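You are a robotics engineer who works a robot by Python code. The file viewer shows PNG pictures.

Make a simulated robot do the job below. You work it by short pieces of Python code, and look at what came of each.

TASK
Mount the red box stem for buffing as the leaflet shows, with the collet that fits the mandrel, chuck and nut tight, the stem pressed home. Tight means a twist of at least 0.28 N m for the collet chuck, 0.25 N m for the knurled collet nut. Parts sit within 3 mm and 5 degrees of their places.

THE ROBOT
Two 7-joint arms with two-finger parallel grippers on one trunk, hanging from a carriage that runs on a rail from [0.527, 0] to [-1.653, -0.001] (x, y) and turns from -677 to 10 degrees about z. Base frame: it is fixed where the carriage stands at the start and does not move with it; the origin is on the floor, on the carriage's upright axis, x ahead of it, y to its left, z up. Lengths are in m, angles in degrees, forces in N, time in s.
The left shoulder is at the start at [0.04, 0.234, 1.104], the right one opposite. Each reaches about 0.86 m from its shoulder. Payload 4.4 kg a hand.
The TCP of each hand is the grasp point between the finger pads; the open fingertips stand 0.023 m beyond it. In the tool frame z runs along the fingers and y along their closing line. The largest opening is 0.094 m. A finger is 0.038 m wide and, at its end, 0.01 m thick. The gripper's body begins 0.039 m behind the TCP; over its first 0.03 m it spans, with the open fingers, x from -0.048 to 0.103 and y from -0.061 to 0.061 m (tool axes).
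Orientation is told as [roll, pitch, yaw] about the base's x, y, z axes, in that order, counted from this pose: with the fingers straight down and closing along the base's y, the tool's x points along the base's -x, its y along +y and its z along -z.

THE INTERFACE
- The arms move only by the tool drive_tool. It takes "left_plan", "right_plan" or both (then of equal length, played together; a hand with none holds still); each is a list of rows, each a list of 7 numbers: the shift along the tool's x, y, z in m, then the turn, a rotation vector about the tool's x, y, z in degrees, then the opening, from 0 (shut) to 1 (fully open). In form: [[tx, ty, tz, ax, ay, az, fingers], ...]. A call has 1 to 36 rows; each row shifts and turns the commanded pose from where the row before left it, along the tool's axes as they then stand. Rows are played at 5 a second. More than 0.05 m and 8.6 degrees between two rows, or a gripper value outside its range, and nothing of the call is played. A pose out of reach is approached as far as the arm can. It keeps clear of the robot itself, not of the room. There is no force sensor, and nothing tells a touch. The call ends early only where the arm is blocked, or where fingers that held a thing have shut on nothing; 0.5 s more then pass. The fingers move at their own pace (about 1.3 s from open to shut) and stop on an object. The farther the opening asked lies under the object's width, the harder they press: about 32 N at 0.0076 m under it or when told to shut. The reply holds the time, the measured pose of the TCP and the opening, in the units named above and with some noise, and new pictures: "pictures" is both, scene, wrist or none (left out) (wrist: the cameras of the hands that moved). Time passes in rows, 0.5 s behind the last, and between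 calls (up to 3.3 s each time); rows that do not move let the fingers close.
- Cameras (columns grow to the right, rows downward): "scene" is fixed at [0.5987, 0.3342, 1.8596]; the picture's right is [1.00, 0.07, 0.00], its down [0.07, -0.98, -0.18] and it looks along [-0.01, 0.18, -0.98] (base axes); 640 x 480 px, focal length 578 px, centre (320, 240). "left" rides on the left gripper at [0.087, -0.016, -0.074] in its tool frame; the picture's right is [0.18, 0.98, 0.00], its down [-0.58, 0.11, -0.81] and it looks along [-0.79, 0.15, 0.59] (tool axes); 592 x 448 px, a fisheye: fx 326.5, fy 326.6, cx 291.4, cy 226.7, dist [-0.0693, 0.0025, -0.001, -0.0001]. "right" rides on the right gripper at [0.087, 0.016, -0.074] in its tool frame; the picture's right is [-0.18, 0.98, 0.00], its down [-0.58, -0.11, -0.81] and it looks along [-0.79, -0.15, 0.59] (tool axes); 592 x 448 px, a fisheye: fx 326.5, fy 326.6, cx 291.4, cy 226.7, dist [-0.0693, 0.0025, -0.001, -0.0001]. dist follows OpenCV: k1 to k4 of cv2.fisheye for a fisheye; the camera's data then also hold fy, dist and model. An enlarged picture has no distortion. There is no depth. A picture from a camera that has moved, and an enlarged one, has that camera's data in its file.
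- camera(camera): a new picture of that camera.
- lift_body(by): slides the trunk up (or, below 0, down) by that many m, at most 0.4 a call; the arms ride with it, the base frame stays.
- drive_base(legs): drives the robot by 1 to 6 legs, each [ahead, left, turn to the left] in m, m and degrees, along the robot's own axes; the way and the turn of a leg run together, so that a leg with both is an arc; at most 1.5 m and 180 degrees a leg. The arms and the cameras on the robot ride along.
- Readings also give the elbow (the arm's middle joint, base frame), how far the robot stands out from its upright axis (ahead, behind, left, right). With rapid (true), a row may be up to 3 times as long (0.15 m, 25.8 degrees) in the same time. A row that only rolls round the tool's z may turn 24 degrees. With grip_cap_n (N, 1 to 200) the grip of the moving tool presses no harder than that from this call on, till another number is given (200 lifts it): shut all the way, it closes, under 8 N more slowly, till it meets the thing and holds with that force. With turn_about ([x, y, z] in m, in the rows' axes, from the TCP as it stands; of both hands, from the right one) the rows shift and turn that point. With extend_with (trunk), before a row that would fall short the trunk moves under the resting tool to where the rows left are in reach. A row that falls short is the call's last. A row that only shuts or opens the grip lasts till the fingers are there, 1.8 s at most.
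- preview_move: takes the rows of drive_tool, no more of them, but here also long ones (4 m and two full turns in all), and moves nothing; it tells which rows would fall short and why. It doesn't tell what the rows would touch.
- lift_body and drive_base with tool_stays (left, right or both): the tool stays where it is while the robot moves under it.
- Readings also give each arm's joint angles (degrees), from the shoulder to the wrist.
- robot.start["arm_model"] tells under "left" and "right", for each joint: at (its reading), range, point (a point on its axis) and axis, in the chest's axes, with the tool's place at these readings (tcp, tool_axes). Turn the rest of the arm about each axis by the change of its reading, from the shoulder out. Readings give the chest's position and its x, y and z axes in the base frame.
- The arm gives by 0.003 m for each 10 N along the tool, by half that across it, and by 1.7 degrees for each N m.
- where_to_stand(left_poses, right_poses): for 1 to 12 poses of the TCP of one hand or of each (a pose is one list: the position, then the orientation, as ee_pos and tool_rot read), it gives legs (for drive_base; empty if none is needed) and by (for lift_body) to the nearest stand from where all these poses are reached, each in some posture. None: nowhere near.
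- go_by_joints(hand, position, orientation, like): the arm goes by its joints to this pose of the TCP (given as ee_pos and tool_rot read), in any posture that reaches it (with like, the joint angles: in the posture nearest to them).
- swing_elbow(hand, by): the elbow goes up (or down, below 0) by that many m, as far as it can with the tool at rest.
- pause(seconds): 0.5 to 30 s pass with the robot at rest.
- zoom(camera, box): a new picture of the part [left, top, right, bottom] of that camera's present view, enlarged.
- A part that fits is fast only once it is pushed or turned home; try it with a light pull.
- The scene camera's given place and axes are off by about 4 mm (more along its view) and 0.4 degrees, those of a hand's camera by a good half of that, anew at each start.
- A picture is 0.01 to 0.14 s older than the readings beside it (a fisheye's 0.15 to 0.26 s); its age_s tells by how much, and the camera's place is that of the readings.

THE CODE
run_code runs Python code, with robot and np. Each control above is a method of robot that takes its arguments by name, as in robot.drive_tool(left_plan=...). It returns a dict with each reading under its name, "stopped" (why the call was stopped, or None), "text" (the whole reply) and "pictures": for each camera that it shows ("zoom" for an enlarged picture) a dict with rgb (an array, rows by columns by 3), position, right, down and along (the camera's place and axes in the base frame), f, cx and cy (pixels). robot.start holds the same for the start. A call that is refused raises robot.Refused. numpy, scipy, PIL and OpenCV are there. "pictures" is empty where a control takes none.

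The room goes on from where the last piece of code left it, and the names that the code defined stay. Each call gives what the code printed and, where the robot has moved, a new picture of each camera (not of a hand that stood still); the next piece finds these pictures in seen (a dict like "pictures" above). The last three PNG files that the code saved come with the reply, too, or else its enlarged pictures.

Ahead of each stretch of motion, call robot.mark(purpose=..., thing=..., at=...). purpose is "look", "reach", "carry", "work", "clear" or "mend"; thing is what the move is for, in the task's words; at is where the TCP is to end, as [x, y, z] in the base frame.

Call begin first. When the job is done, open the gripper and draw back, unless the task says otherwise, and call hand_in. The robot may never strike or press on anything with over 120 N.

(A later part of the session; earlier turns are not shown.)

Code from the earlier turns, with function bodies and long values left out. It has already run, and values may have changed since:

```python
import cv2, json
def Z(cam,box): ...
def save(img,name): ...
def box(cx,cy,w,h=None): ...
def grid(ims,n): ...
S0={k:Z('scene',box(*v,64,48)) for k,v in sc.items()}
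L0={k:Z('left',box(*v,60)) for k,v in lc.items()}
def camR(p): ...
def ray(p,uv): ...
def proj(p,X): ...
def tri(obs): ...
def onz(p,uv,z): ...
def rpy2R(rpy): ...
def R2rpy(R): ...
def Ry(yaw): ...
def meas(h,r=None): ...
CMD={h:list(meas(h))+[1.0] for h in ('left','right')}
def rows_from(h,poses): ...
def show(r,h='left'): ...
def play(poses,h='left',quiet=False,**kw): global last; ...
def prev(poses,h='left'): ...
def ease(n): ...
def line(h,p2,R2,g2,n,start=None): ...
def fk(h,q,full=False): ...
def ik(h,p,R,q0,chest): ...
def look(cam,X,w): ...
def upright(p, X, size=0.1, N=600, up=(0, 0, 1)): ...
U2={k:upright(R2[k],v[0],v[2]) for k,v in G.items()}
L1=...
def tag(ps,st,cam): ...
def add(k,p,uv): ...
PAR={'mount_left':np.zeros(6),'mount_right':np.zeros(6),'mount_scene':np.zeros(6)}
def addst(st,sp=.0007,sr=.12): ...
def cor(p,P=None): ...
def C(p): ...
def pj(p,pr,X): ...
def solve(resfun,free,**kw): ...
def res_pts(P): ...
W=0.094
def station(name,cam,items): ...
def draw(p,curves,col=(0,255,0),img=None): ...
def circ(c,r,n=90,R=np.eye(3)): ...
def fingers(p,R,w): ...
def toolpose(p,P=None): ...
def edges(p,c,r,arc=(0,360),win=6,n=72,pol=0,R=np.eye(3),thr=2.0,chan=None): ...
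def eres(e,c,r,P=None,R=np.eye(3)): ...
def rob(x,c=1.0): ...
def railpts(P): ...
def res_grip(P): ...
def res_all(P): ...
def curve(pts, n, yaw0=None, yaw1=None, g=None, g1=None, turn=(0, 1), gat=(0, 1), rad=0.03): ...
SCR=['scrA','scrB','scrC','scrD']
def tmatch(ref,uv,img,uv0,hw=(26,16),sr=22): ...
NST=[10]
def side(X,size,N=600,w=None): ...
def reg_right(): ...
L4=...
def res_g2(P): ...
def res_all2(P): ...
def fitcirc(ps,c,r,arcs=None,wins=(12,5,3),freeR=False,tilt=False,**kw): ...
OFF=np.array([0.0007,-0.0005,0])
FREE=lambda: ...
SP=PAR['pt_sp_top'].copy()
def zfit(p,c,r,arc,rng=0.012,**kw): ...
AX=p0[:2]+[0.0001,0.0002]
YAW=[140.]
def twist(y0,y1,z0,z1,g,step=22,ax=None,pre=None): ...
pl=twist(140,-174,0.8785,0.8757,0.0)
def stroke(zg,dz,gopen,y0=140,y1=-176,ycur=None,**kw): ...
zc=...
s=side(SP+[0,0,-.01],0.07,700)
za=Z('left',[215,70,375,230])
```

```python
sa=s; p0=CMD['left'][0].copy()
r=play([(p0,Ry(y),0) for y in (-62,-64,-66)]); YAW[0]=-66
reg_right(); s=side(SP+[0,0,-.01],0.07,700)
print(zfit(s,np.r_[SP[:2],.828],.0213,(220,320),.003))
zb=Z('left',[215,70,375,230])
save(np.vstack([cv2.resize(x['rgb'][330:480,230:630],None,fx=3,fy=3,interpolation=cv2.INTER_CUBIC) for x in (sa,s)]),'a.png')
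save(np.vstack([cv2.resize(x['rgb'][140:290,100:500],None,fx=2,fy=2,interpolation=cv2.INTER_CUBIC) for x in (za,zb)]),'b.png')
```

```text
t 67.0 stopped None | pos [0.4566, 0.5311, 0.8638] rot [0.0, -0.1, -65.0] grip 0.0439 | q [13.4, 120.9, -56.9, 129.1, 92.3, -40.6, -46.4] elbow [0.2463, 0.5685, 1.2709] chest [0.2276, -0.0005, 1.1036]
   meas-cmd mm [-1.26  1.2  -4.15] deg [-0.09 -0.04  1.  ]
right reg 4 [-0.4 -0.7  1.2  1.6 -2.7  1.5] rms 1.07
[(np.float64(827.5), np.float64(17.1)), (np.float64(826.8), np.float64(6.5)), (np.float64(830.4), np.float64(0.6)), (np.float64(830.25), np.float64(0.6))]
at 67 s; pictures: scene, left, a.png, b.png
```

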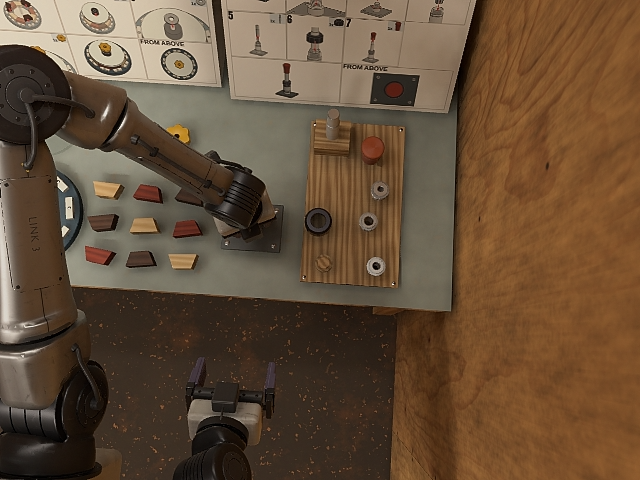

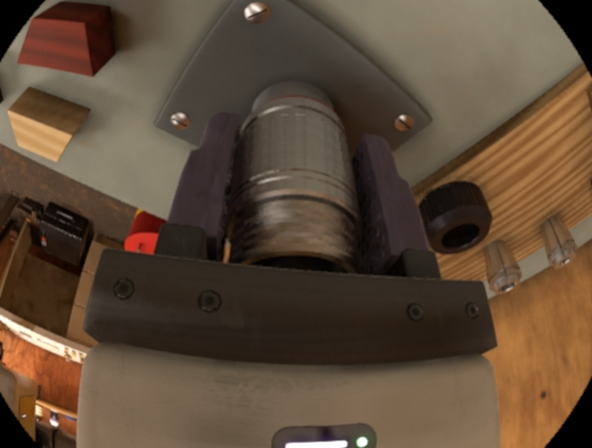

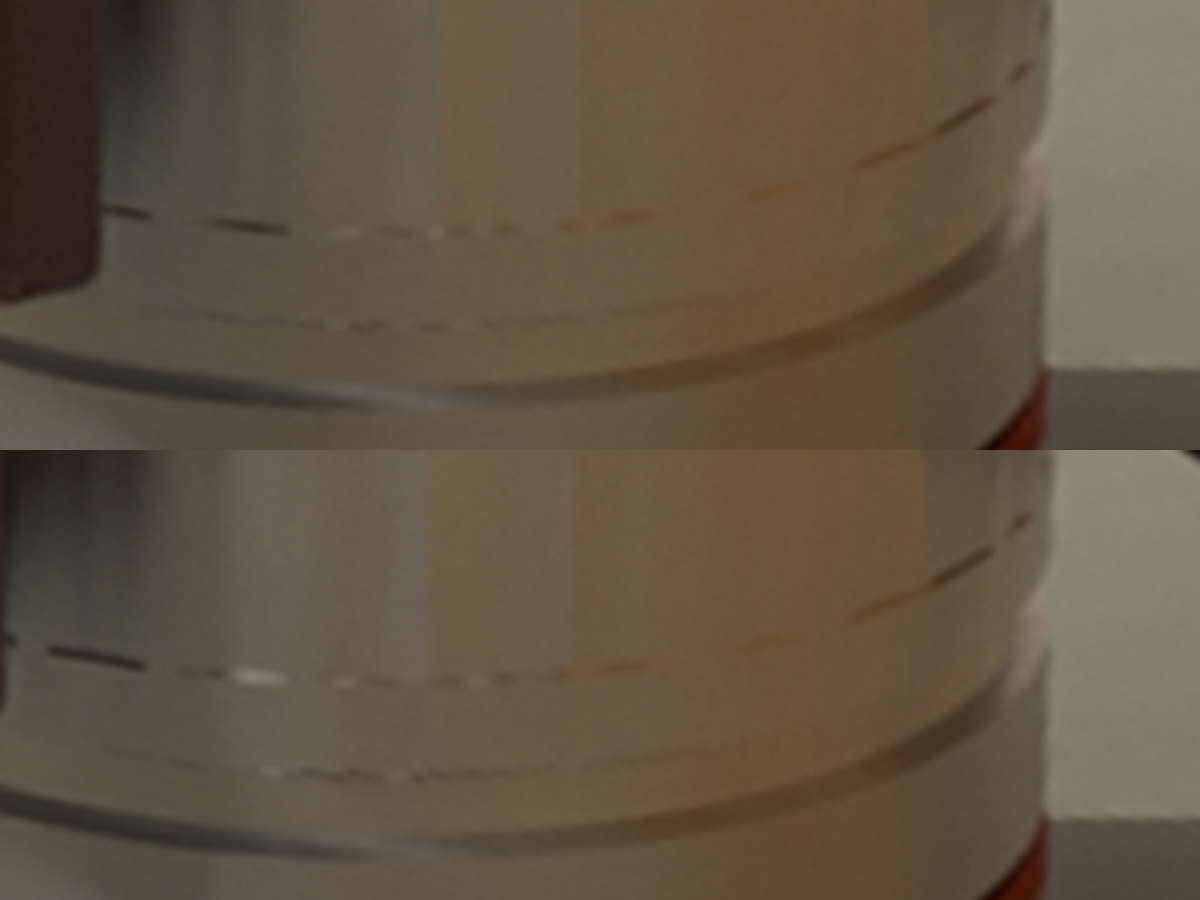

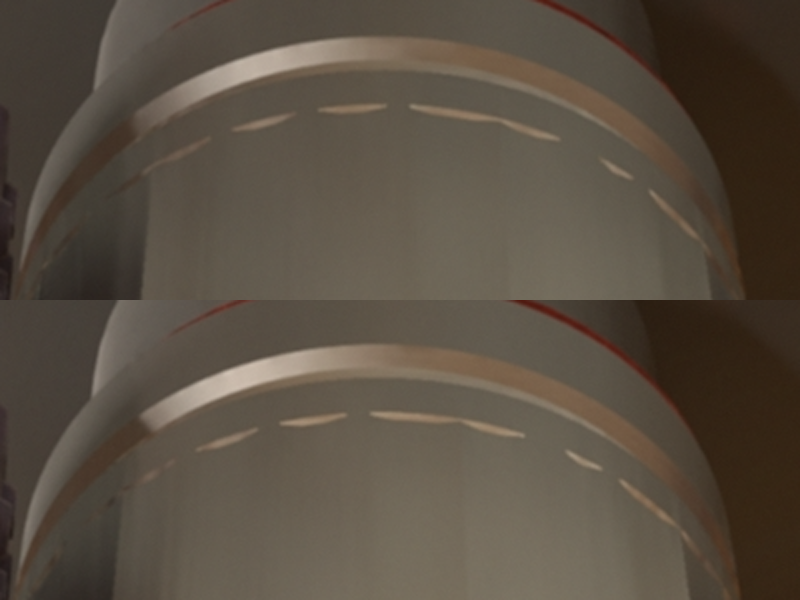

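```python
def prof(p,axy,uvs):
    # silhouette pixel -> (radius, z) about a vertical axis
    out=[]
    for uv in uvs:
        o,d=ray(C(p),uv); t=((np.array(axy)-o[:2])@d[:2])/(d[:2]@d[:2]); X=o+t*d
        out.append((round(1000*np.linalg.norm(X[:2]-axy),1),round(X[2]*1000,1)))
    return [(float(a),float(b)) for a,b in out]
for k in PAR:
    if k.startswith('pt_'): print(k,PAR[k]*1000)
print('collet',prof(U2['c2'],PAR['pt_c2'][:2],[(413,185),(417,221),(444,228),(444,240),(441,262),(408,478),(186,238),(187,250),(188,272),(221,485)]))
print('chuck',prof(U2['chuck'],PAR['pt_chuck'][:2],[(430,69),(440,85),(441,170),(454,182),(452,470),(160,180),(164,500)]))
fitcirc([S0['chuck'],L1['chuck']],np.r_[PAR['pt_chuck'][:2],.8445],.012,arcs=[(20,160),(-20,120)],freeR=True,wins=(14,6,3))
print('mand',prof(U2['mandrel'],PAR['pt_mand'][:2],[(264,56),(258,61),(258,191),(253,194),(255,423),(329,56),(335,61),(336,191),(341,195)]))
print('nut',prof(U2['nut'],PAR['pt_nut'][:2],[(127,184),(94,232),(97,395),(490,184),(524,232),(522,395),(191,186),(428,186)]))
```

```text
pt_sp_top [456.9321 530.2424 847.001 ]
pt_scrA [413.7517 563.1814 810.913 ]
pt_scrB [499.8336 563.2991 810.8752]
pt_scrC [413.7169 497.2115 810.82  ]
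pt_scrD [499.9789 497.13   810.932 ]
pt_washer [594.3944 469.9923 819.7404]
pt_peg [594.2325 469.8854 823.5743]
pt_bscr1 [560.3552 442.9386 811.0188]
pt_bscr2 [724.9493 443.009  811.0553]
pt_nut [579.2574 545.0514 833.8907]
pt_chuck [592.502  633.7038 875.2074]
pt_c1 [687.6241 607.6225 849.4008]
pt_c2 [669.6992 547.4047 849.4487]
pt_c3 [687.8363 466.9492 849.3824]
pt_mand [594.2578 706.5106 944.6628]
pt_bscr3 [724.4092 737.6236 811.0166]
collet [(12.4, 849.8), (12.9, 845.1), (16.4, 844.2), (16.4, 842.6), (16.0, 839.7), (12.0, 810.4), (16.3, 843.0), (16.2, 841.4), (16.1, 838.4), (12.2, 809.4)]
chuck [(18.6, 875.3), (20.1, 872.9), (20.3, 860.1), (22.3, 858.3), (22.4, 813.3), (21.4, 858.7), (21.5, 808.6)]
  circ [592.87 633.06 848.42  12.19   0.     0.  ] n 131 rms 0.22
mand [(8.5, 944.6), (10.1, 943.3), (10.3, 909.2), (11.6, 908.4), (11.5, 846.4), (8.5, 944.6), (10.0, 943.3), (10.3, 909.1), (11.6, 908.0)]
nut [(21.0, 834.3), (24.9, 828.6), (25.1, 808.1), (20.9, 834.2), (25.0, 828.4), (25.1, 807.9), (13.6, 833.8), (13.8, 833.7)]
at 67 s; pictures: none, as the robot has not moved
```

```python
p0=CMD['left'][0].copy(); C2=PAR['pt_c2'].copy()
robot.mark(purpose='clear',thing='collet chuck',at=[p0[0],p0[1],0.93])
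r=play([(p0,Ry(-66),0.058/W)])
tgt=np.r_[C2[:2],0.884]+OFF
robot.mark(purpose='reach',thing='collet that fits the mandrel (16)',at=[C2[0],C2[1],0.8606])
pl=curve([p0,np.r_[p0[:2],0.952],np.r_[tgt[:2],0.93],tgt],16,-66,-90,0.058/W,0.048/W,turn=(0.25,0.8),gat=(.5,.55))
r=play(pl)
L9=station('L9','left',dict(top=(C2-[0,0,.008],130),c1=(PAR['pt_c1'],100),c3=(PAR['pt_c3'],70),b1=(PAR['pt_bscr1'],40),b2=(PAR['pt_bscr2'],40)))
reg_right(); s=side(C2+[0,0,.01],0.12,700)
tp,tR=toolpose(L9['top']); print(tp)
cv=[circ(PAR['pt_'+k],.0124) for k in('c1','c2','c3')]+[[PAR['pt_bscr1']],[PAR['pt_bscr2']]]
save(draw(s,cv+fingers(tp,tR,.048)),'a.png');save(grid([draw(L9[k],cv) for k in ('top','c3','b1','b2')],2),'b.png')
```

```text
t 67.7 stopped None | pos [0.4561, 0.5301, 0.8652] rot [-0.1, 0.0, -66.1] grip 0.058 | q [13.4, 120.8, -56.8, 129.2, 92.2, -40.6, -47.2] elbow [0.2463, 0.5685, 1.2709] chest [0.2276, -0.0005, 1.1036]
   meas-cmd mm [-1.76  0.2  -2.75] deg [-0.04  0.09 -0.1 ]
t 71.4 stopped None | pos [0.6687, 0.5459, 0.881] rot [-0.1, -0.1, -90.0] grip 0.048 | q [-38.5, 112.5, 11.0, 96.8, 106.4, -59.8, -78.0] elbow [0.3821, 0.5784, 1.2] chest [0.2268, 0.0008, 1.103]
   meas-cmd mm [-1.7 -1.  -3. ] deg [-0.1  0.1 -0. ]
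right reg 4 [-0.3 -0.4  1.   1.5 -3.2  1.1] rms 0.9
[0.6693 0.546  0.8819]
at 71 s; pictures: scene, left, a.png, b.png
```

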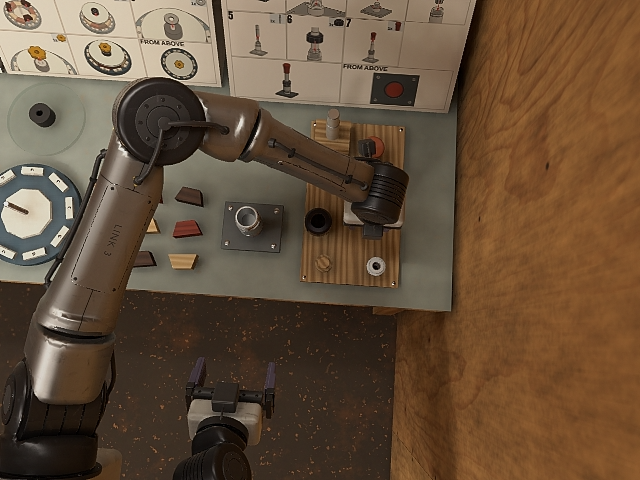

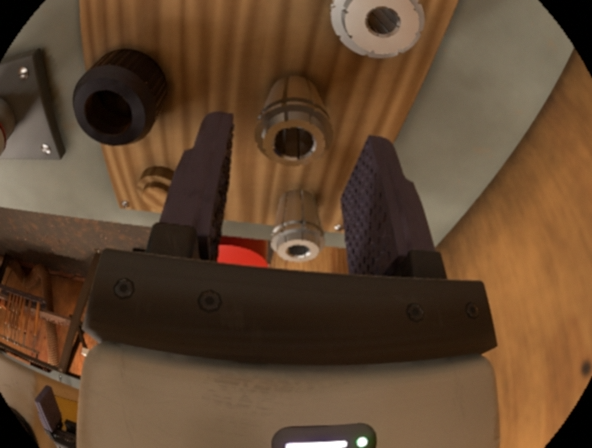

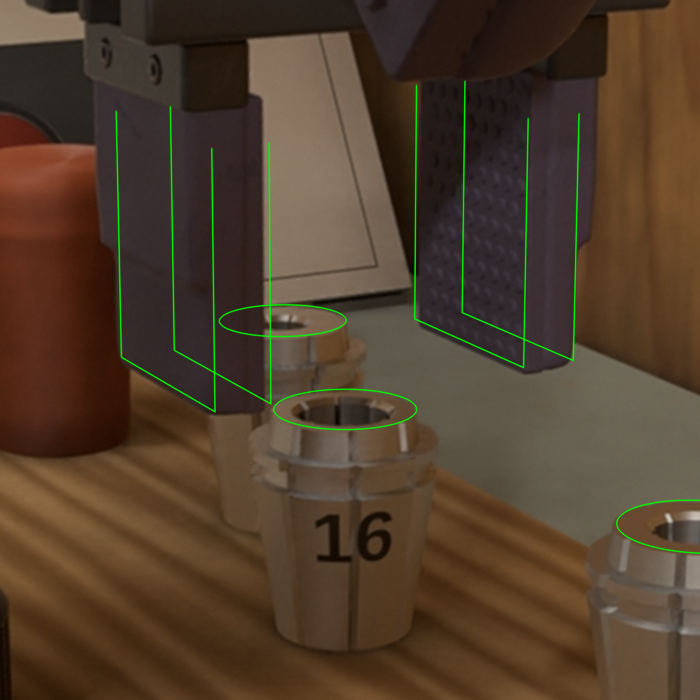

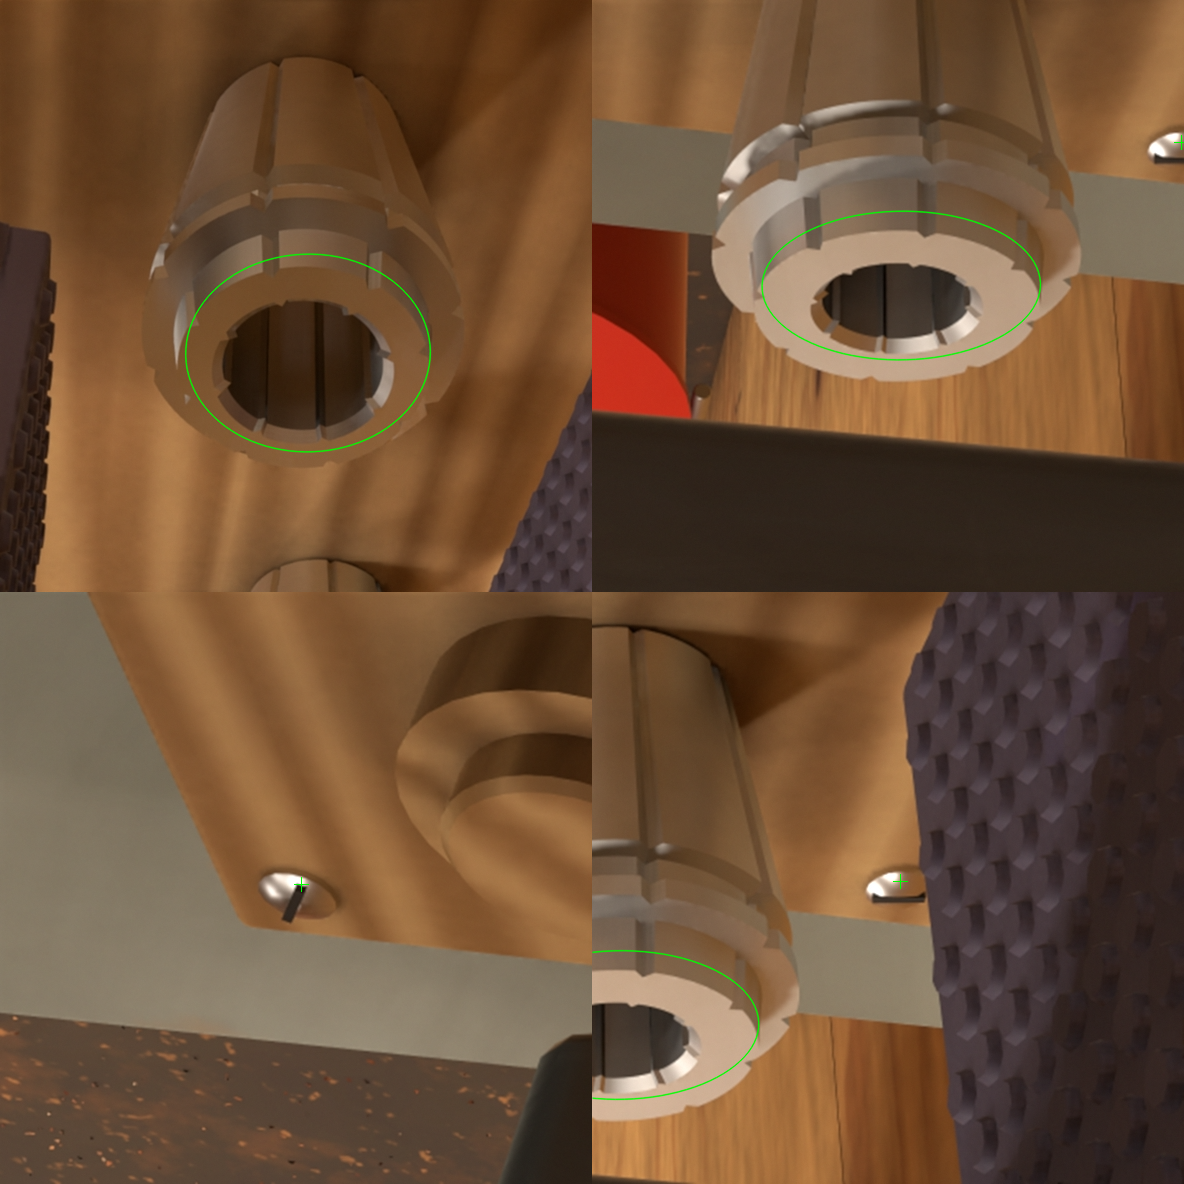

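```python
def reg_left(st,obs):
    sd,so=solve(lambda P:np.concatenate([(pj(p,cor(p,P),P['pt_'+k])[0]-uv)/1.5 for k,p,uv in obs]),['st_'+st])
    tp,tR=toolpose(obs[0][1]); print('left reg',np.round(PAR['st_'+st]*1000,1),'rms',round(np.sqrt(np.mean(so.fun**2)),2),'tcp',tp,R2rpy(tR),'cmd',CMD['left'][0]); return tp,tR
addst('L9',.001,.12)
tp,tR=reg_left('L9',[('bscr1',L9['b1'],(294,313)),('bscr2',L9['b2'],(307,308)),('c3',L9['c3'],(305,307)),('c2',L9['top'],(304,369))])
CMD['left'][0]=tp.copy()
tgt=np.r_[C2[:2],0.8606]
robot.mark(purpose='reach',thing='collet that fits the mandrel (16)',at=tgt.tolist())
r=play(curve([tp,tgt],4,-90,-90,0.044/W)+[(tgt,Ry(-90),0.0)],grip_cap_n=15)
L10=station('L10','left',dict(top=(C2-[0,0,.012],150)))
reg_right(); s=side(C2-[0,0,.01],0.09,592)
save(grid([s['rgb'],L10['top']['rgb']],2),'a.png')
```

```text
left reg [ 0.5 -0.3 -1.   5.3 -0.1 -1.5] rms 0.99 tcp [0.6697 0.5461 0.8804] [ -0.1757   0.1532 -90.0985] cmd [0.6704 0.5469 0.884 ]
t 74.0 stopped None | pos [0.6691, 0.5481, 0.8618] rot [0.0, -0.1, -90.0] grip 0.0325 | q [-42.5, 112.7, 12.0, 95.9, 106.1, -56.9, -78.2] elbow [0.3923, 0.5751, 1.1938] chest [0.2268, 0.0008, 1.103]
   meas-cmd mm [-0.6  0.7  1.2] deg [-0.1 -0.  -0. ]
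right reg 4 [-0.5 -0.2  1.1  1.5 -3.3  1.2] rms 0.94
at 74 s; pictures: scene, left, a.png
```

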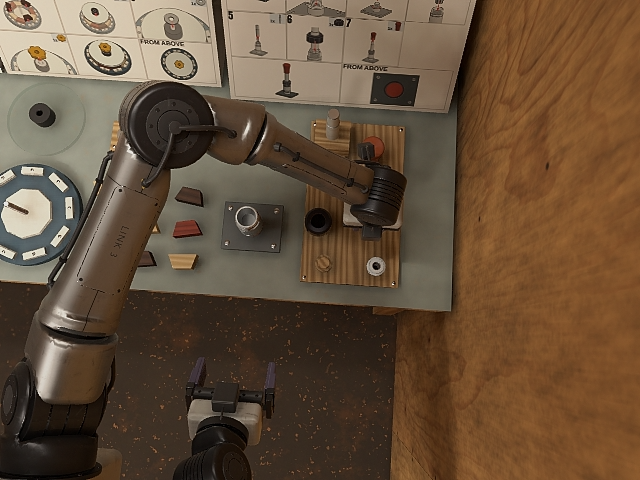

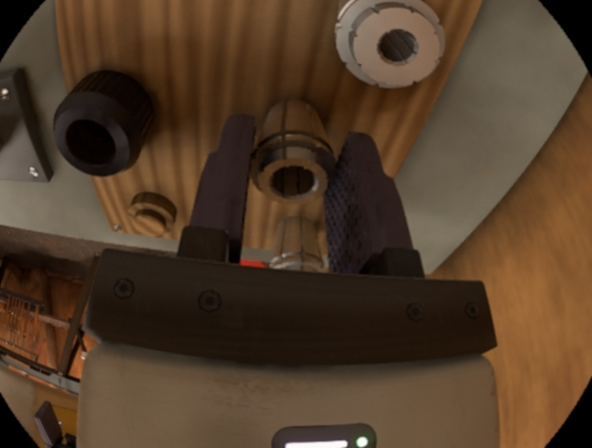

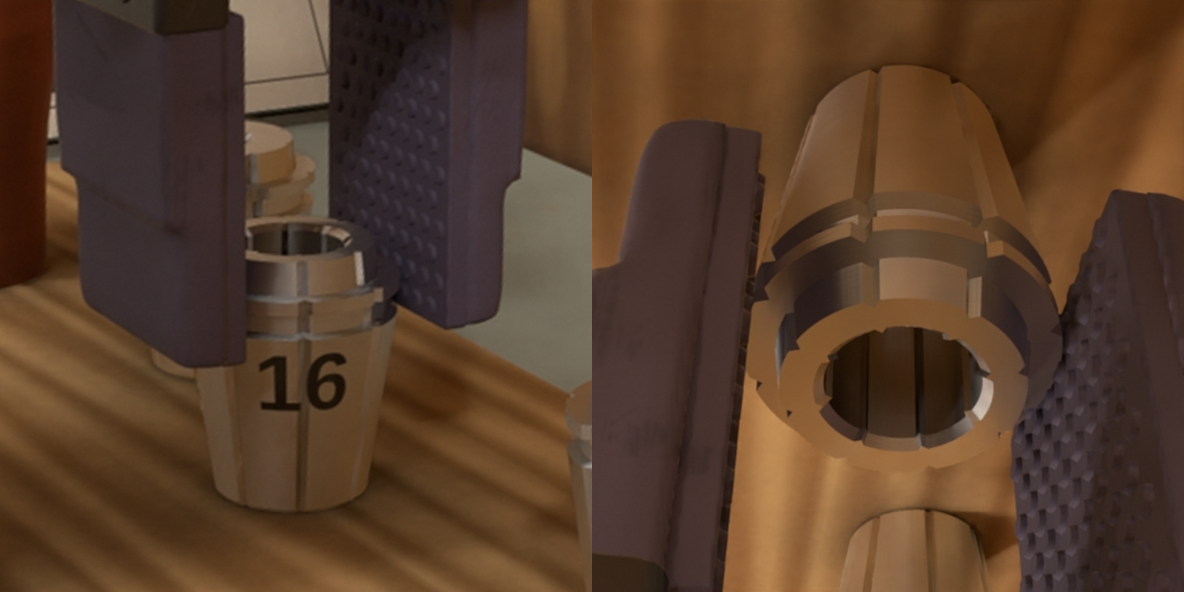

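```python
p0=CMD['left'][0].copy(); tgt=np.r_[SP[:2],0.953]; CT=np.r_[SP[:2],0.8937]
robot.mark(purpose='carry',thing='collet that fits the mandrel (16)',at=[SP[0],SP[1],0.919])
r=play(curve([p0,np.r_[p0[:2],0.93],np.r_[p0[:2]*.55+tgt[:2]*.45,0.975],np.r_[tgt[:2],0.975],tgt],17,-90,-90,0.0))
L11=station('L11','left',dict(b=(CT+[0,0,.012],150),top=(CT+[0,0,.045],150)))
reg_right(); s=side(CT+[0,0,.01],0.10,700)
tp,tR=toolpose(L11['b']); print(tp)
cv=[circ(CT,.0165),circ(CT+[0,0,.008],.012)]
save(draw(s,cv),'a.png');save(grid([draw(v,cv) for v in L11.values()],2),'b.png')
```

```text
t 77.8 stopped None | pos [0.4561, 0.5319, 0.9526] rot [-0.1, -0.2, -90.0] grip 0.0325 | q [29.1, 127.5, -55.1, 130.3, 105.5, -55.6, -80.9] elbow [0.1828, 0.5486, 1.2943] chest [0.2271, 0.0001, 1.1023]
   meas-cmd mm [-0.83  1.66 -0.4 ] deg [-0.2  0.1 -0. ]
right reg 4 [-0.  -0.4  0.9  2.  -3.   2.1] rms 0.8
[0.4566 0.5317 0.9545]
at 78 s; pictures: scene, left, a.png, b.png
```

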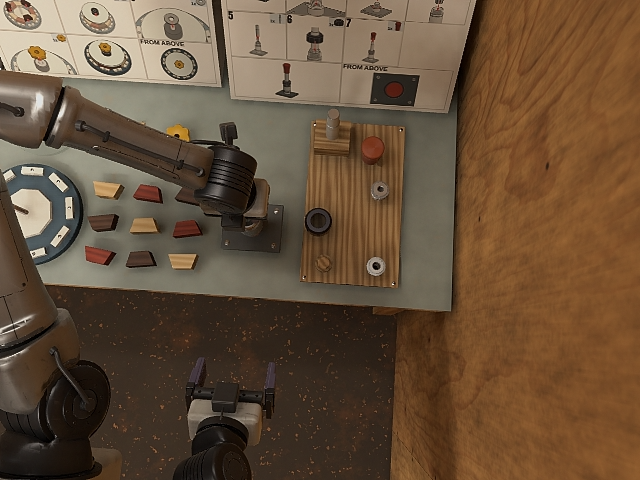

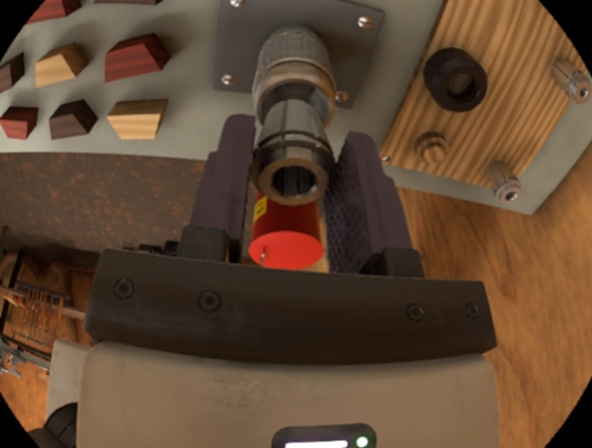

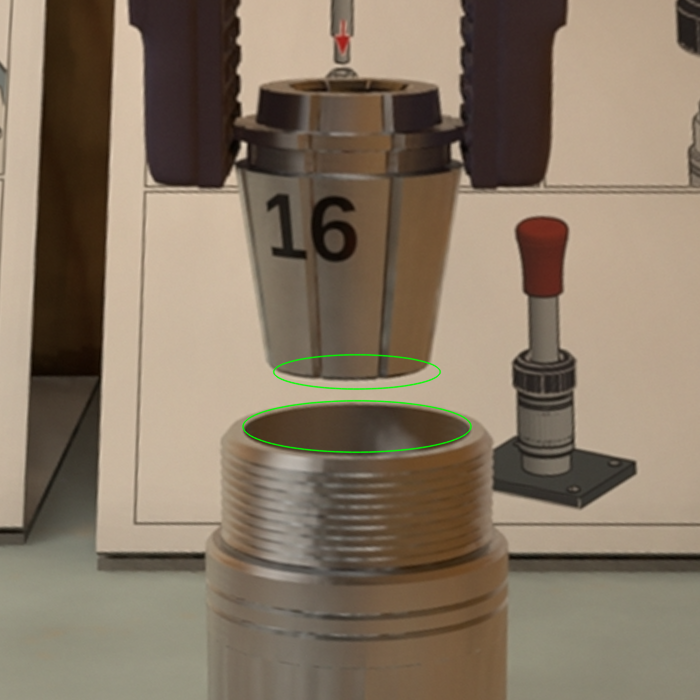

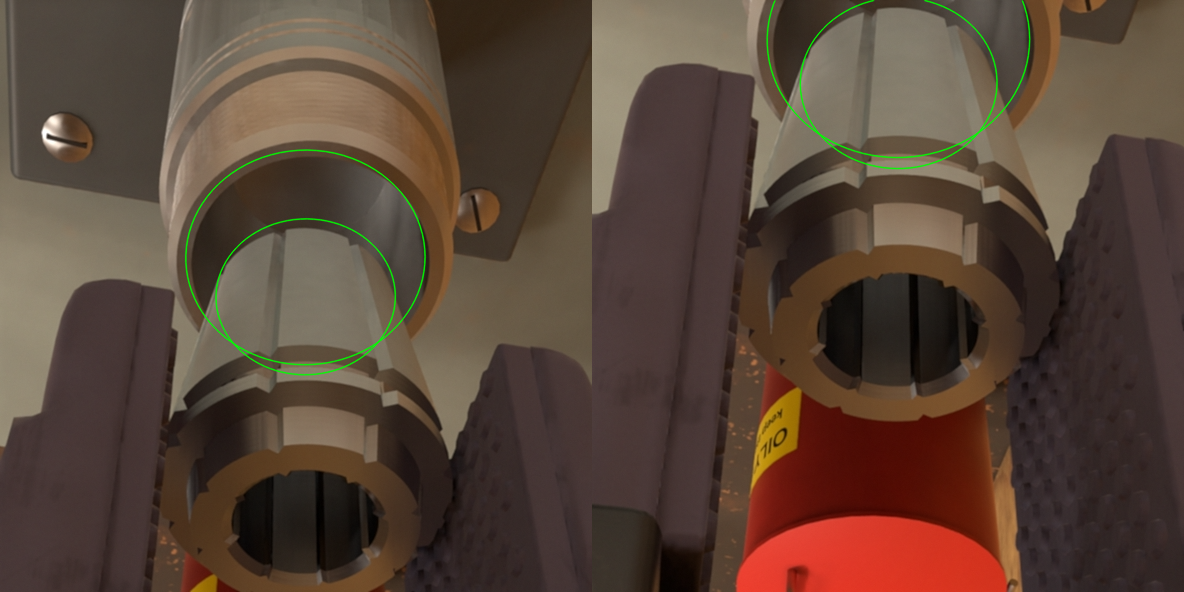

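```python
c,_,_=fitcirc([L11['b']],CT,.0165,arcs=[(-20,190)],wins=(10,4,3),pol=1)
ct,_,_=fitcirc([L11['top']],tp+[0,0,-.0115],.0124,arcs=[(0,180)],wins=(10,4,3))
print('rim-tcp',(c-tp)*1000,'collet top-tcp',(ct-tp)*1000)
dy=float(np.clip(c[1]-tp[1],-.002,.002))
p0=CMD['left'][0].copy(); tgt=p0+[0.00105,dy,-0.0358]
r=play([(np.r_[tgt[:2],p0[2]-z],Ry(-90),0) for z in (.003,.009,.017,.025,.031,.0345,.0358)])
reg_right(); s=side(CT+[0,0,.005],0.08,592)
z=look('left',CT+[0,0,.008],150)
save(grid([s['rgb'],z['rgb']],2),'a.png')
```

```text
circ [455.83 534.91 901.22  16.5    0.     0.  ] n 47 rms 0.72
  circ [456.18 532.79 946.25  12.4    0.     0.  ] n 63 rms 0.32
rim-tcp [ -0.7475   3.2397 -53.3155] collet top-tcp [-0.3944  1.1235 -8.2866]
t 79.4 stopped None | pos [0.4568, 0.5323, 0.9175] rot [-0.2, -0.3, -90.2] grip 0.0325 | q [27.0, 123.9, -58.0, 130.0, 100.3, -52.1, -78.0] elbow [0.1972, 0.5609, 1.2783] chest [0.2268, 0.0002, 1.1023]
   meas-cmd mm [-1.18  0.06  0.3 ] deg [-0.3  0.2 -0.2]
right reg 4 [-0.5  0.6  0.3  0.7 -1.1  1.1] rms 0.61
at 79 s; pictures: scene, left, a.png
```

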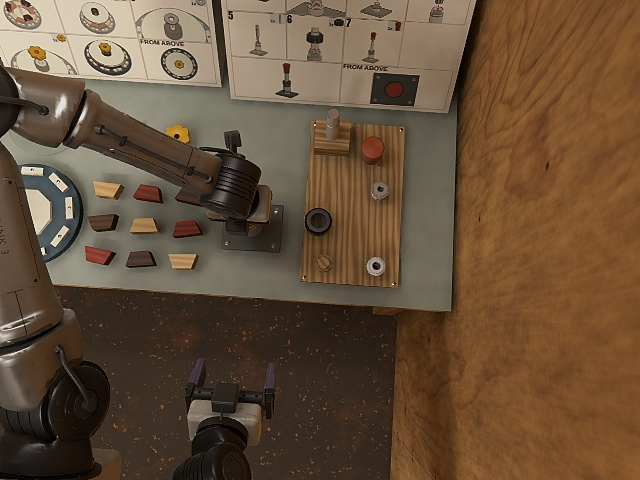

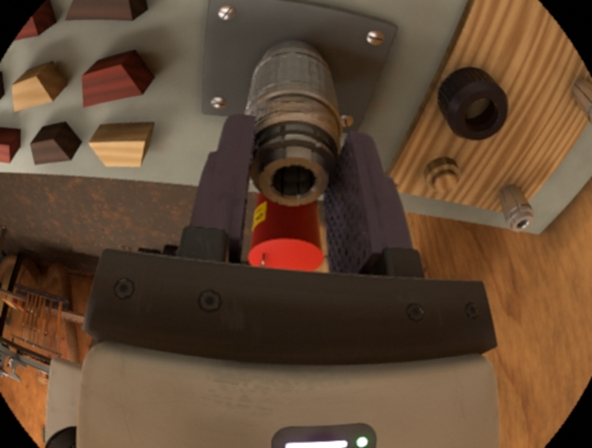

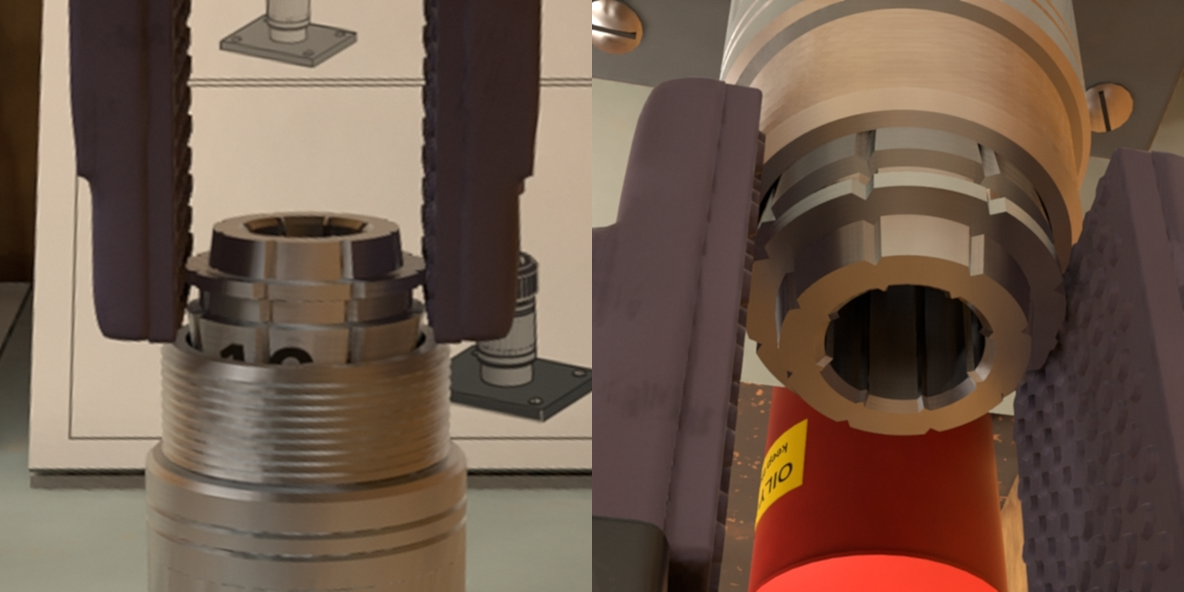

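```python
for k in('scrA','scrC'): fitcirc([L4[k],S0['spindle'],L0['plate']],PAR['pt_'+k]-[0,0,.0015],.005,freeR=True,wins=(12,5,3),pol=-1); print(PAR['pt_'+k]*1000)
def auto_left(keys=SCR,show_=False):
    NST[0]+=1; st='L%d'%(100+NST[0]); addst(st,.0012,.12)
    full=robot.camera(camera='left')['pictures']['left']; ps={}
    for k in keys:
        u,v=proj(full,PAR['pt_'+k])[0]
        if 12<v<250 and np.hypot(u-291,v-227)<300:
            ps[k]=look('left',PAR['pt_'+k],56); ps[k]['st']=st
    cen=lambda k:np.r_[PAR['pt_'+k][:2],SCZ]
    for win in (34,14,5,3):
        E={k:edges(p,cen(k),SCRR,win=win,n=48,chan=(-1,0,.5),thr=1.0) for k,p in ps.items()}
        sd,so=solve(lambda P:np.concatenate([rob(eres(e,cen(k),SCRR,P),max(1,win/6))*.3 for k,e in E.items()]),['st_'+st])
    tp,tR=toolpose(list(ps.values())[0])
    print('left auto',{k:(len(e['ph']),round(float(np.median(np.abs(eres(e,cen(k),SCRR)))),2)) for k,e in E.items() if len(e['ph'])},np.round(PAR['st_'+st]*1000,1),'tcp',np.round(tp*1000,2),np.round(R2rpy(tR),2),'cmd',np.round(CMD['left'][0]*1000,2))
    if show_: save(grid([cv2.resize(draw(p,[circ(cen(k),SCRR)]),(296,296)) for k,p in ps.items()],4),'c.png')
    return st,tp,tR
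SCZ=0.8095;SCRR=0.005
st,tp,tR=auto_left(show_=True)
reg_right(); s=side(CT+[0,0,.005],0.06,700)
print(zfit(s,CT+[0,0,.015],.0124,(30,150),.004),zfit(s,CT+[0,0,.015],.0124,(210,330),.004),zfit(s,CT,.0165,(210,330),.002))
```

```text
circ [413.54 563.08 810.5    4.96   0.     0.  ] n 173 rms 0.54
[413.7517 563.1814 810.913 ]
  circ [413.69 497.21 809.96   4.98   0.     0.  ] n 126 rms 0.68
[413.7169 497.2115 810.82  ]
left auto {'scrA': (48, 0.46), 'scrB': (48, 0.25), 'scrC': (48, 0.74), 'scrD': (36, 0.53)} [-0.5  0.7 -0.3  0.8 -1.  -0.4] tcp [456.94 531.94 918.15] [ -0.08  -0.35 -90.14] cmd [457.98 532.24 917.2 ]
right reg 4 [-0.5  0.6  0.3  0.7 -1.1  1.1] rms 0.61
[(np.float64(908.4), np.float64(16.5)), (np.float64(907.65), np.float64(16.0)), (np.float64(904.8), np.float64(13.9)), (np.float64(906.35), np.float64(5.8))] [(np.float64(908.8), np.float64(19.1)), (np.float64(909.55), np.float64(18.3)), (np.float64(912.3), np.float64(11.2)), (np.float64(910.95), np.float64(6.0))] [(np.float64(892.7), np.float64(7.6)), (np.float64(893.3), np.float64(6.3)), (np.float64(895.55), np.float64(4.2)), (np.float64(894.85), np.float64(2.3))]
at 79 s; pictures: c.png
```

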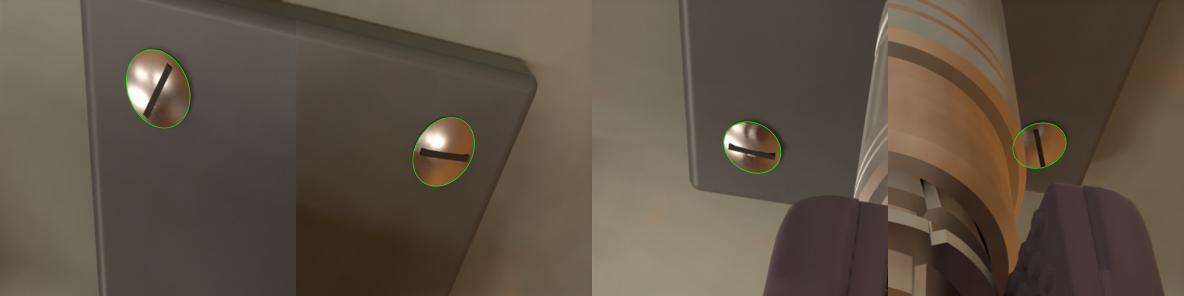

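```python
SCZ=0.8101
p0=CMD['left'][0].copy(); tgt=p0+[-0.0002,-0.0019,-0.0014]
r=play([(p0+[0,-.0015,-.0003],Ry(-90),0),(tgt,Ry(-90),0)],quiet=True)
robot.mark(purpose='clear',thing='collet that fits the mandrel (16)',at=[SP[0],SP[1],0.95])
r=play([(tgt,Ry(-90),0.046/W)])
reg_right(); s=side(CT+[0,0,.005],0.06,700)
print(zfit(s,CT+[0,0,.013],.0124,(30,150),.004),zfit(s,CT+[0,0,.013],.0124,(210,330),.004))
save(s['rgb'],'a.png')
```

```text
t 81.1 stopped None | pos [0.4585, 0.5308, 0.9164] rot [0.0, -0.1, -90.1] grip 0.0462 | q [26.7, 123.8, -58.2, 130.3, 99.2, -51.6, -77.0] elbow [0.199, 0.562, 1.2789] chest [0.2281, -0.0006, 1.1027]
   meas-cmd mm [0.72 0.46 0.6 ] deg [-0.1  0.  -0.1]
right reg 4 [-0.9 -0.1 -0.1  0.2 -0.9  2.5] rms 0.74
[(np.float64(905.4), np.float64(18.2)), (np.float64(904.6), np.float64(13.5)), (np.float64(903.3), np.float64(5.4)), (np.float64(907.9), np.float64(0.4))] [(np.float64(906.2), np.float64(17.3)), (np.float64(905.3), np.float64(16.2)), (np.float64(909.5), np.float64(9.8)), (np.float64(910.15), np.float64(5.8))]
at 81 s; pictures: scene, left, a.png
```

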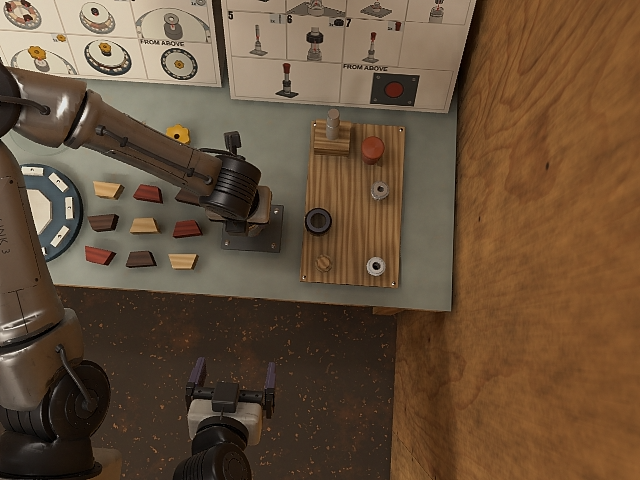

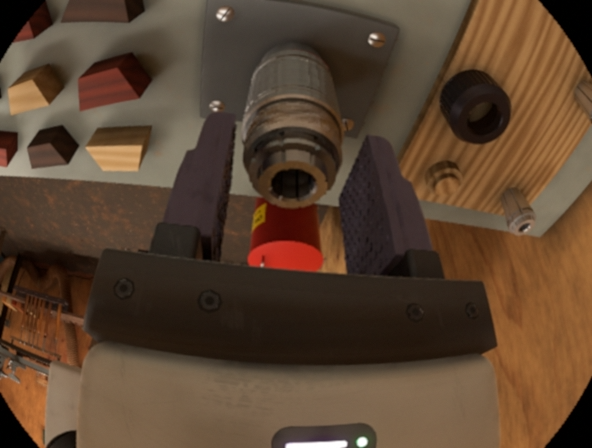

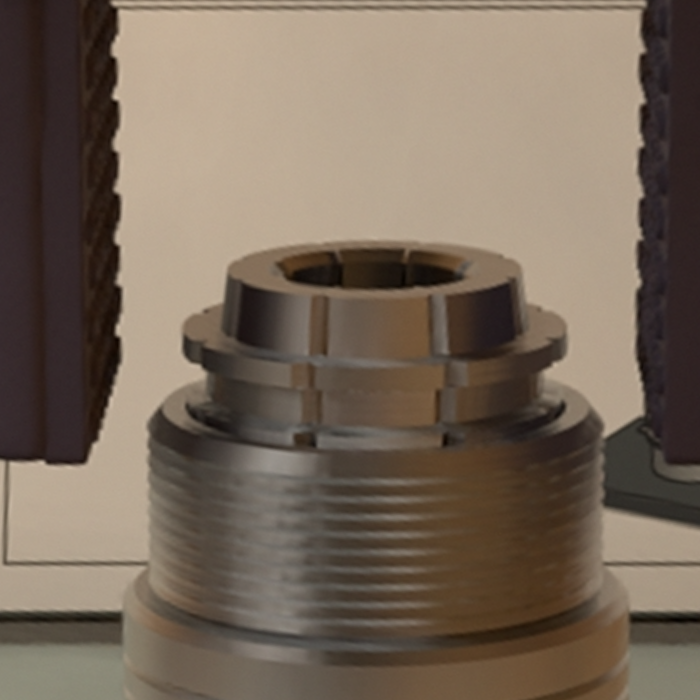

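```python
st,tp,tR=auto_left(keys=['scrA','scrB','scrC'])
CO=np.r_[SP[:2],0.9053]
zc_=look('left',CO,120); zc_['st']=st
save(draw(zc_,[circ(CO,.0124),circ(CO,.009),circ(CO-[0,0,.001],.008)]),'c.png')
p0=CMD['left'][0].copy(); MA=PAR['pt_mand'].copy(); tgt=np.r_[MA[:2],0.977]
robot.mark(purpose='reach',thing='mandrel',at=[MA[0],MA[1],0.912])
pl=curve([p0,np.r_[p0[:2],0.98],np.r_[tgt[:2],0.995],tgt],16,-90,0,0.046/W,0.042/W,turn=(0.12,0.8),gat=(.5,.55))
r=play(pl)
L12=station('L12','left',dict(top=(MA-[0,0,.015],130)))
reg_right(); s=side(MA-[0,0,.0],0.12,592)
tp,tR=toolpose(L12['top']); print(tp)
cv=[circ(MA,.0085),circ(np.r_[MA[:2],.9083],.0115),circ(np.r_[MA[:2],.846],.0115)]
save(grid([draw(s,cv+fingers(tp,tR,.042)),draw(L12['top'],cv)],2),'a.png')
```

```text
left auto {'scrA': (48, 0.37), 'scrB': (48, 0.26), 'scrC': (41, 0.51)} [ 0.4  0.5 -2.3  1.5 -0.4 -0.8] tcp [457.16 531.02 914.05] [ -0.06  -0.01 -90.14] cmd [457.78 530.34 915.8 ]
t 84.8 stopped None | pos [0.5933, 0.7084, 0.9777] rot [0.0, 0.2, -0.3] grip 0.0419 | q [-6.6, 114.8, -22.5, 80.1, 121.7, -68.3, -20.0] elbow [0.311, 0.5745, 1.2432] chest [0.2264, 0.0004, 1.1028]
   meas-cmd mm [-0.96  1.89  0.7 ] deg [ 0.   0.2 -0.3]
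right reg 4 [-0.9 -0.1  0.1  0.3 -1.4  1.8] rms 0.85
[0.594  0.7081 0.9771]
at 85 s; pictures: scene, left, c.png, a.png
```

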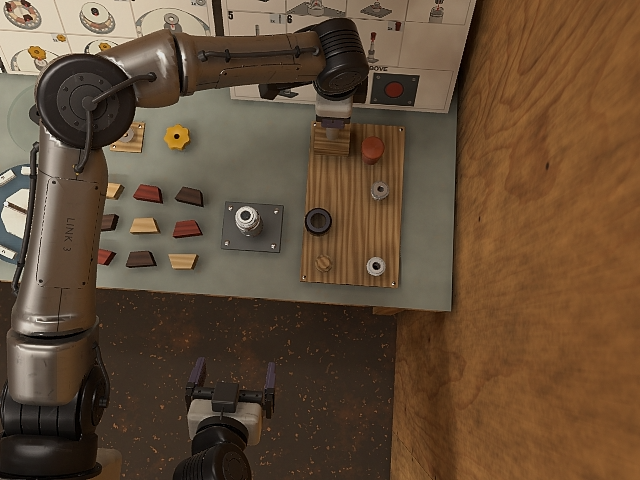

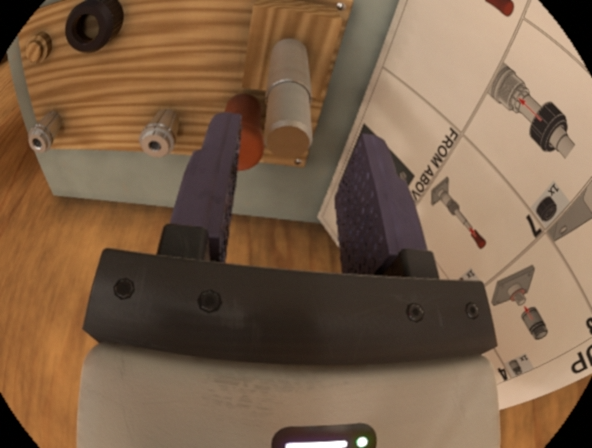

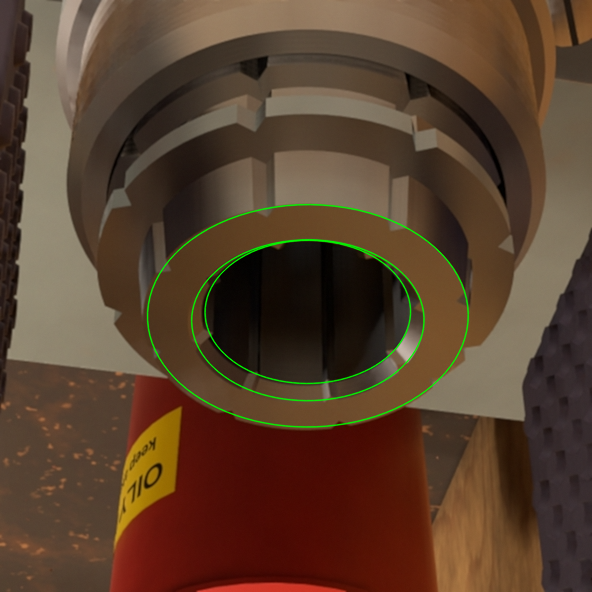

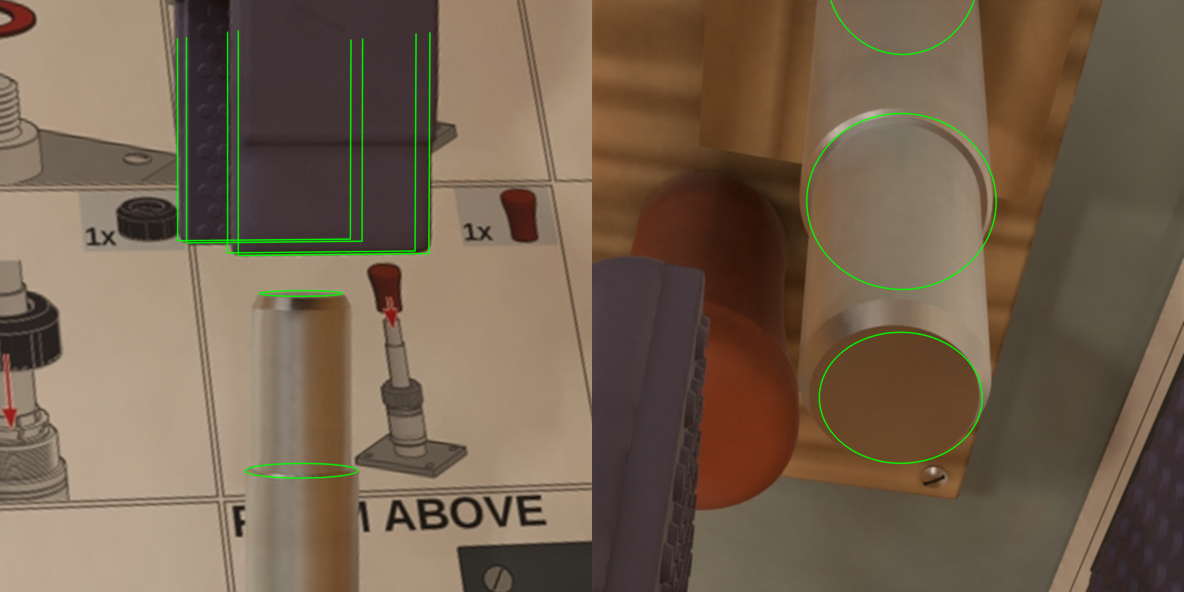

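```python
addst('L12',.001,.12)
tp,tR=reg_left('L12',[('mand',L12['top'],(303.5,396)),('bscr3',L12['top'],(342,478))])
CMD['left'][0]=tp.copy()
tgt=np.r_[MA[:2],0.9125]
robot.mark(purpose='reach',thing='mandrel',at=tgt.tolist())
r=play(curve([tp,tgt],7,0,0,0.038/W)+[(tgt,Ry(0),0.0)],grip_cap_n=25)
L13=station('L13','left',dict(top=(MA-[0,0,.05],200)))
reg_right(); s=side(MA-[0,0,.06],0.14,592)
tp,tR=toolpose(L13['top']); print(tp)
save(grid([draw(s,cv+fingers(tp,tR,.023)),draw(L13['top'],cv)],2),'a.png')
```

```text
left reg [ 0.2  0.8  0.2 -1.3 -1.6 -1.7] rms 0.69 tcp [0.5943 0.7087 0.9774] [-0.1633  0.1607 -0.3554] cmd [0.5943 0.7065 0.977 ]
t 87.6 stopped None | pos [0.5937, 0.7044, 0.913] rot [0.0, 0.1, -0.3] grip 0.0227 | q [-12.5, 110.1, -20.7, 80.8, 118.0, -62.4, -18.0] elbow [0.3222, 0.5929, 1.2133] chest [0.2265, 0.0004, 1.1033]
   meas-cmd mm [-0.56 -2.11  0.5 ] deg [ 0.   0.1 -0.3]
right reg 4 [-1.2 -0.1  0.1  0.2 -1.1  2. ] rms 0.92
[0.5939 0.7055 0.9128]
at 88 s; pictures: scene, left, a.png
```

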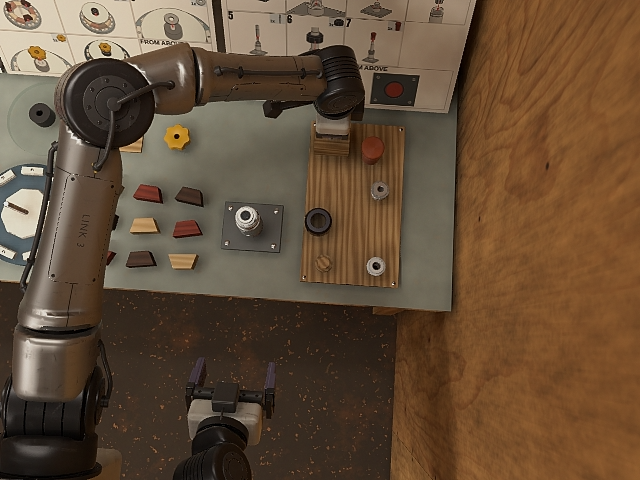

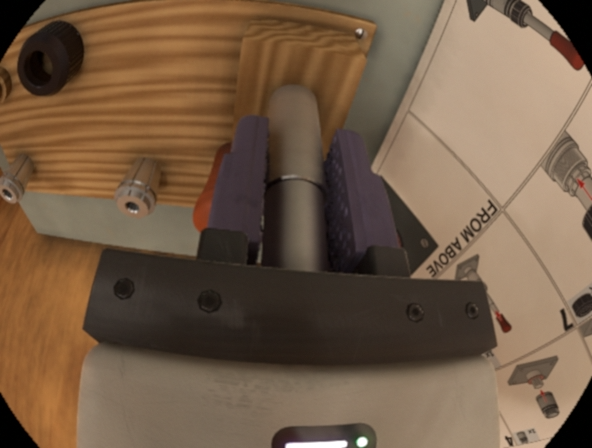

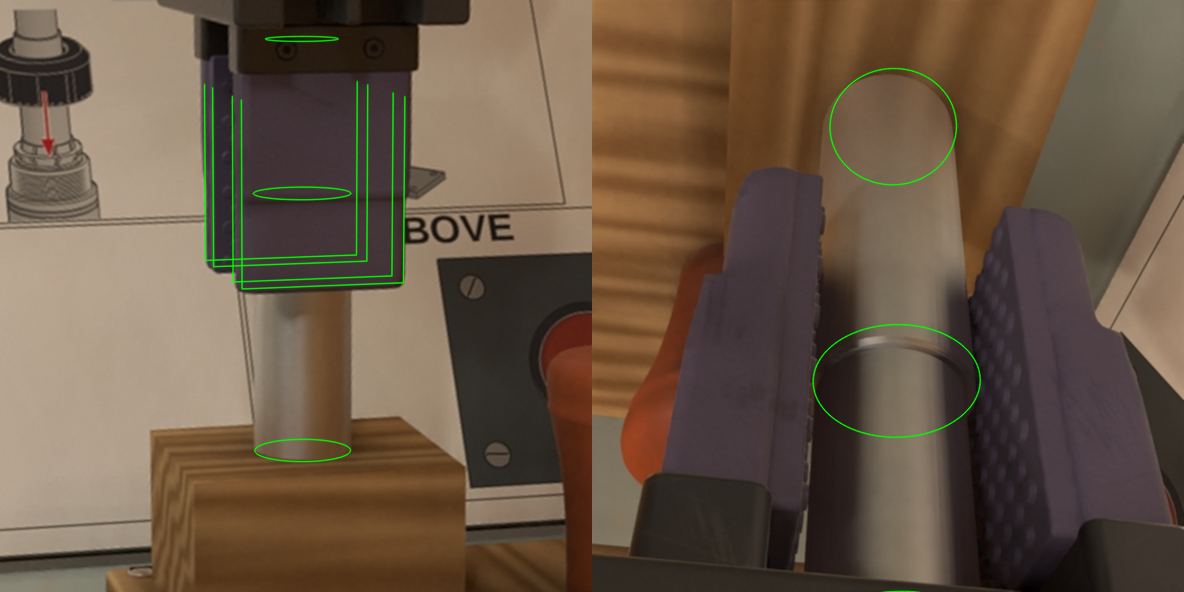

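```python
p0=CMD['left'][0].copy(); tgt=np.r_[SP[:2],1.019]
robot.mark(purpose='carry',thing='mandrel',at=[SP[0],SP[1],0.971])
pl=[(p0+[0,0,z],Ry(0),0) for z in (.003,.009,.018,.029,.042)]
c_=curve([p0,np.r_[p0[:2],1.02],np.r_[tgt[:2],1.04],tgt],19,0,0,0.0,rad=0.04)
pl+=[q for q in c_ if q[0][2]>p0[2]+.052]
print(np.round([np.linalg.norm(b[0]-a[0])*1000 for a,b in zip(pl,pl[1:])]))
r=play(pl)
reg_right(); s=side(CO+[0,0,.025],0.10,900)
st,tp,tR=auto_left(show_=True)
zl=look('left',CO+[0,0,.02],100); zl['st']=st
cv=[circ(CO,.0124),circ(CO,.009),circ(CO+[0,0,.014],.008),circ(CO+[0,0,.047],.0115)]
save(draw(s,cv),'a.png');save(draw(zl,cv),'b.png')
```

```text
[ 6.  9. 11. 13. 19. 21. 22. 24. 25. 25. 25. 24. 23. 21. 19. 16. 13.  9.  5.]
t 91.9 stopped None | pos [0.455, 0.5283, 1.0186] rot [0.0, 0.2, -0.3] grip 0.0227 | q [32.0, 133.0, -48.3, 129.2, 115.2, -63.3, 4.2] elbow [0.1612, 0.524, 1.3151] chest [0.2264, -0.0, 1.1017]
   meas-cmd mm [-1.93 -1.94 -0.4 ] deg [ 0.   0.2 -0.3]
right reg 4 [-0.7 -0.  -0.2  0.4 -0.9  2.9] rms 0.64
left auto {'scrB': (26, 0.84), 'scrD': (48, 0.24)} [-0.5  0.3  1.5  0.1 -0.2  0.9] tcp [ 455.64  529.2  1020.75] [-0.14  0.06 -0.3 ] cmd [ 456.93  530.24 1019.  ]
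at 92 s; pictures: scene, left, c.png, a.png, b.png
```

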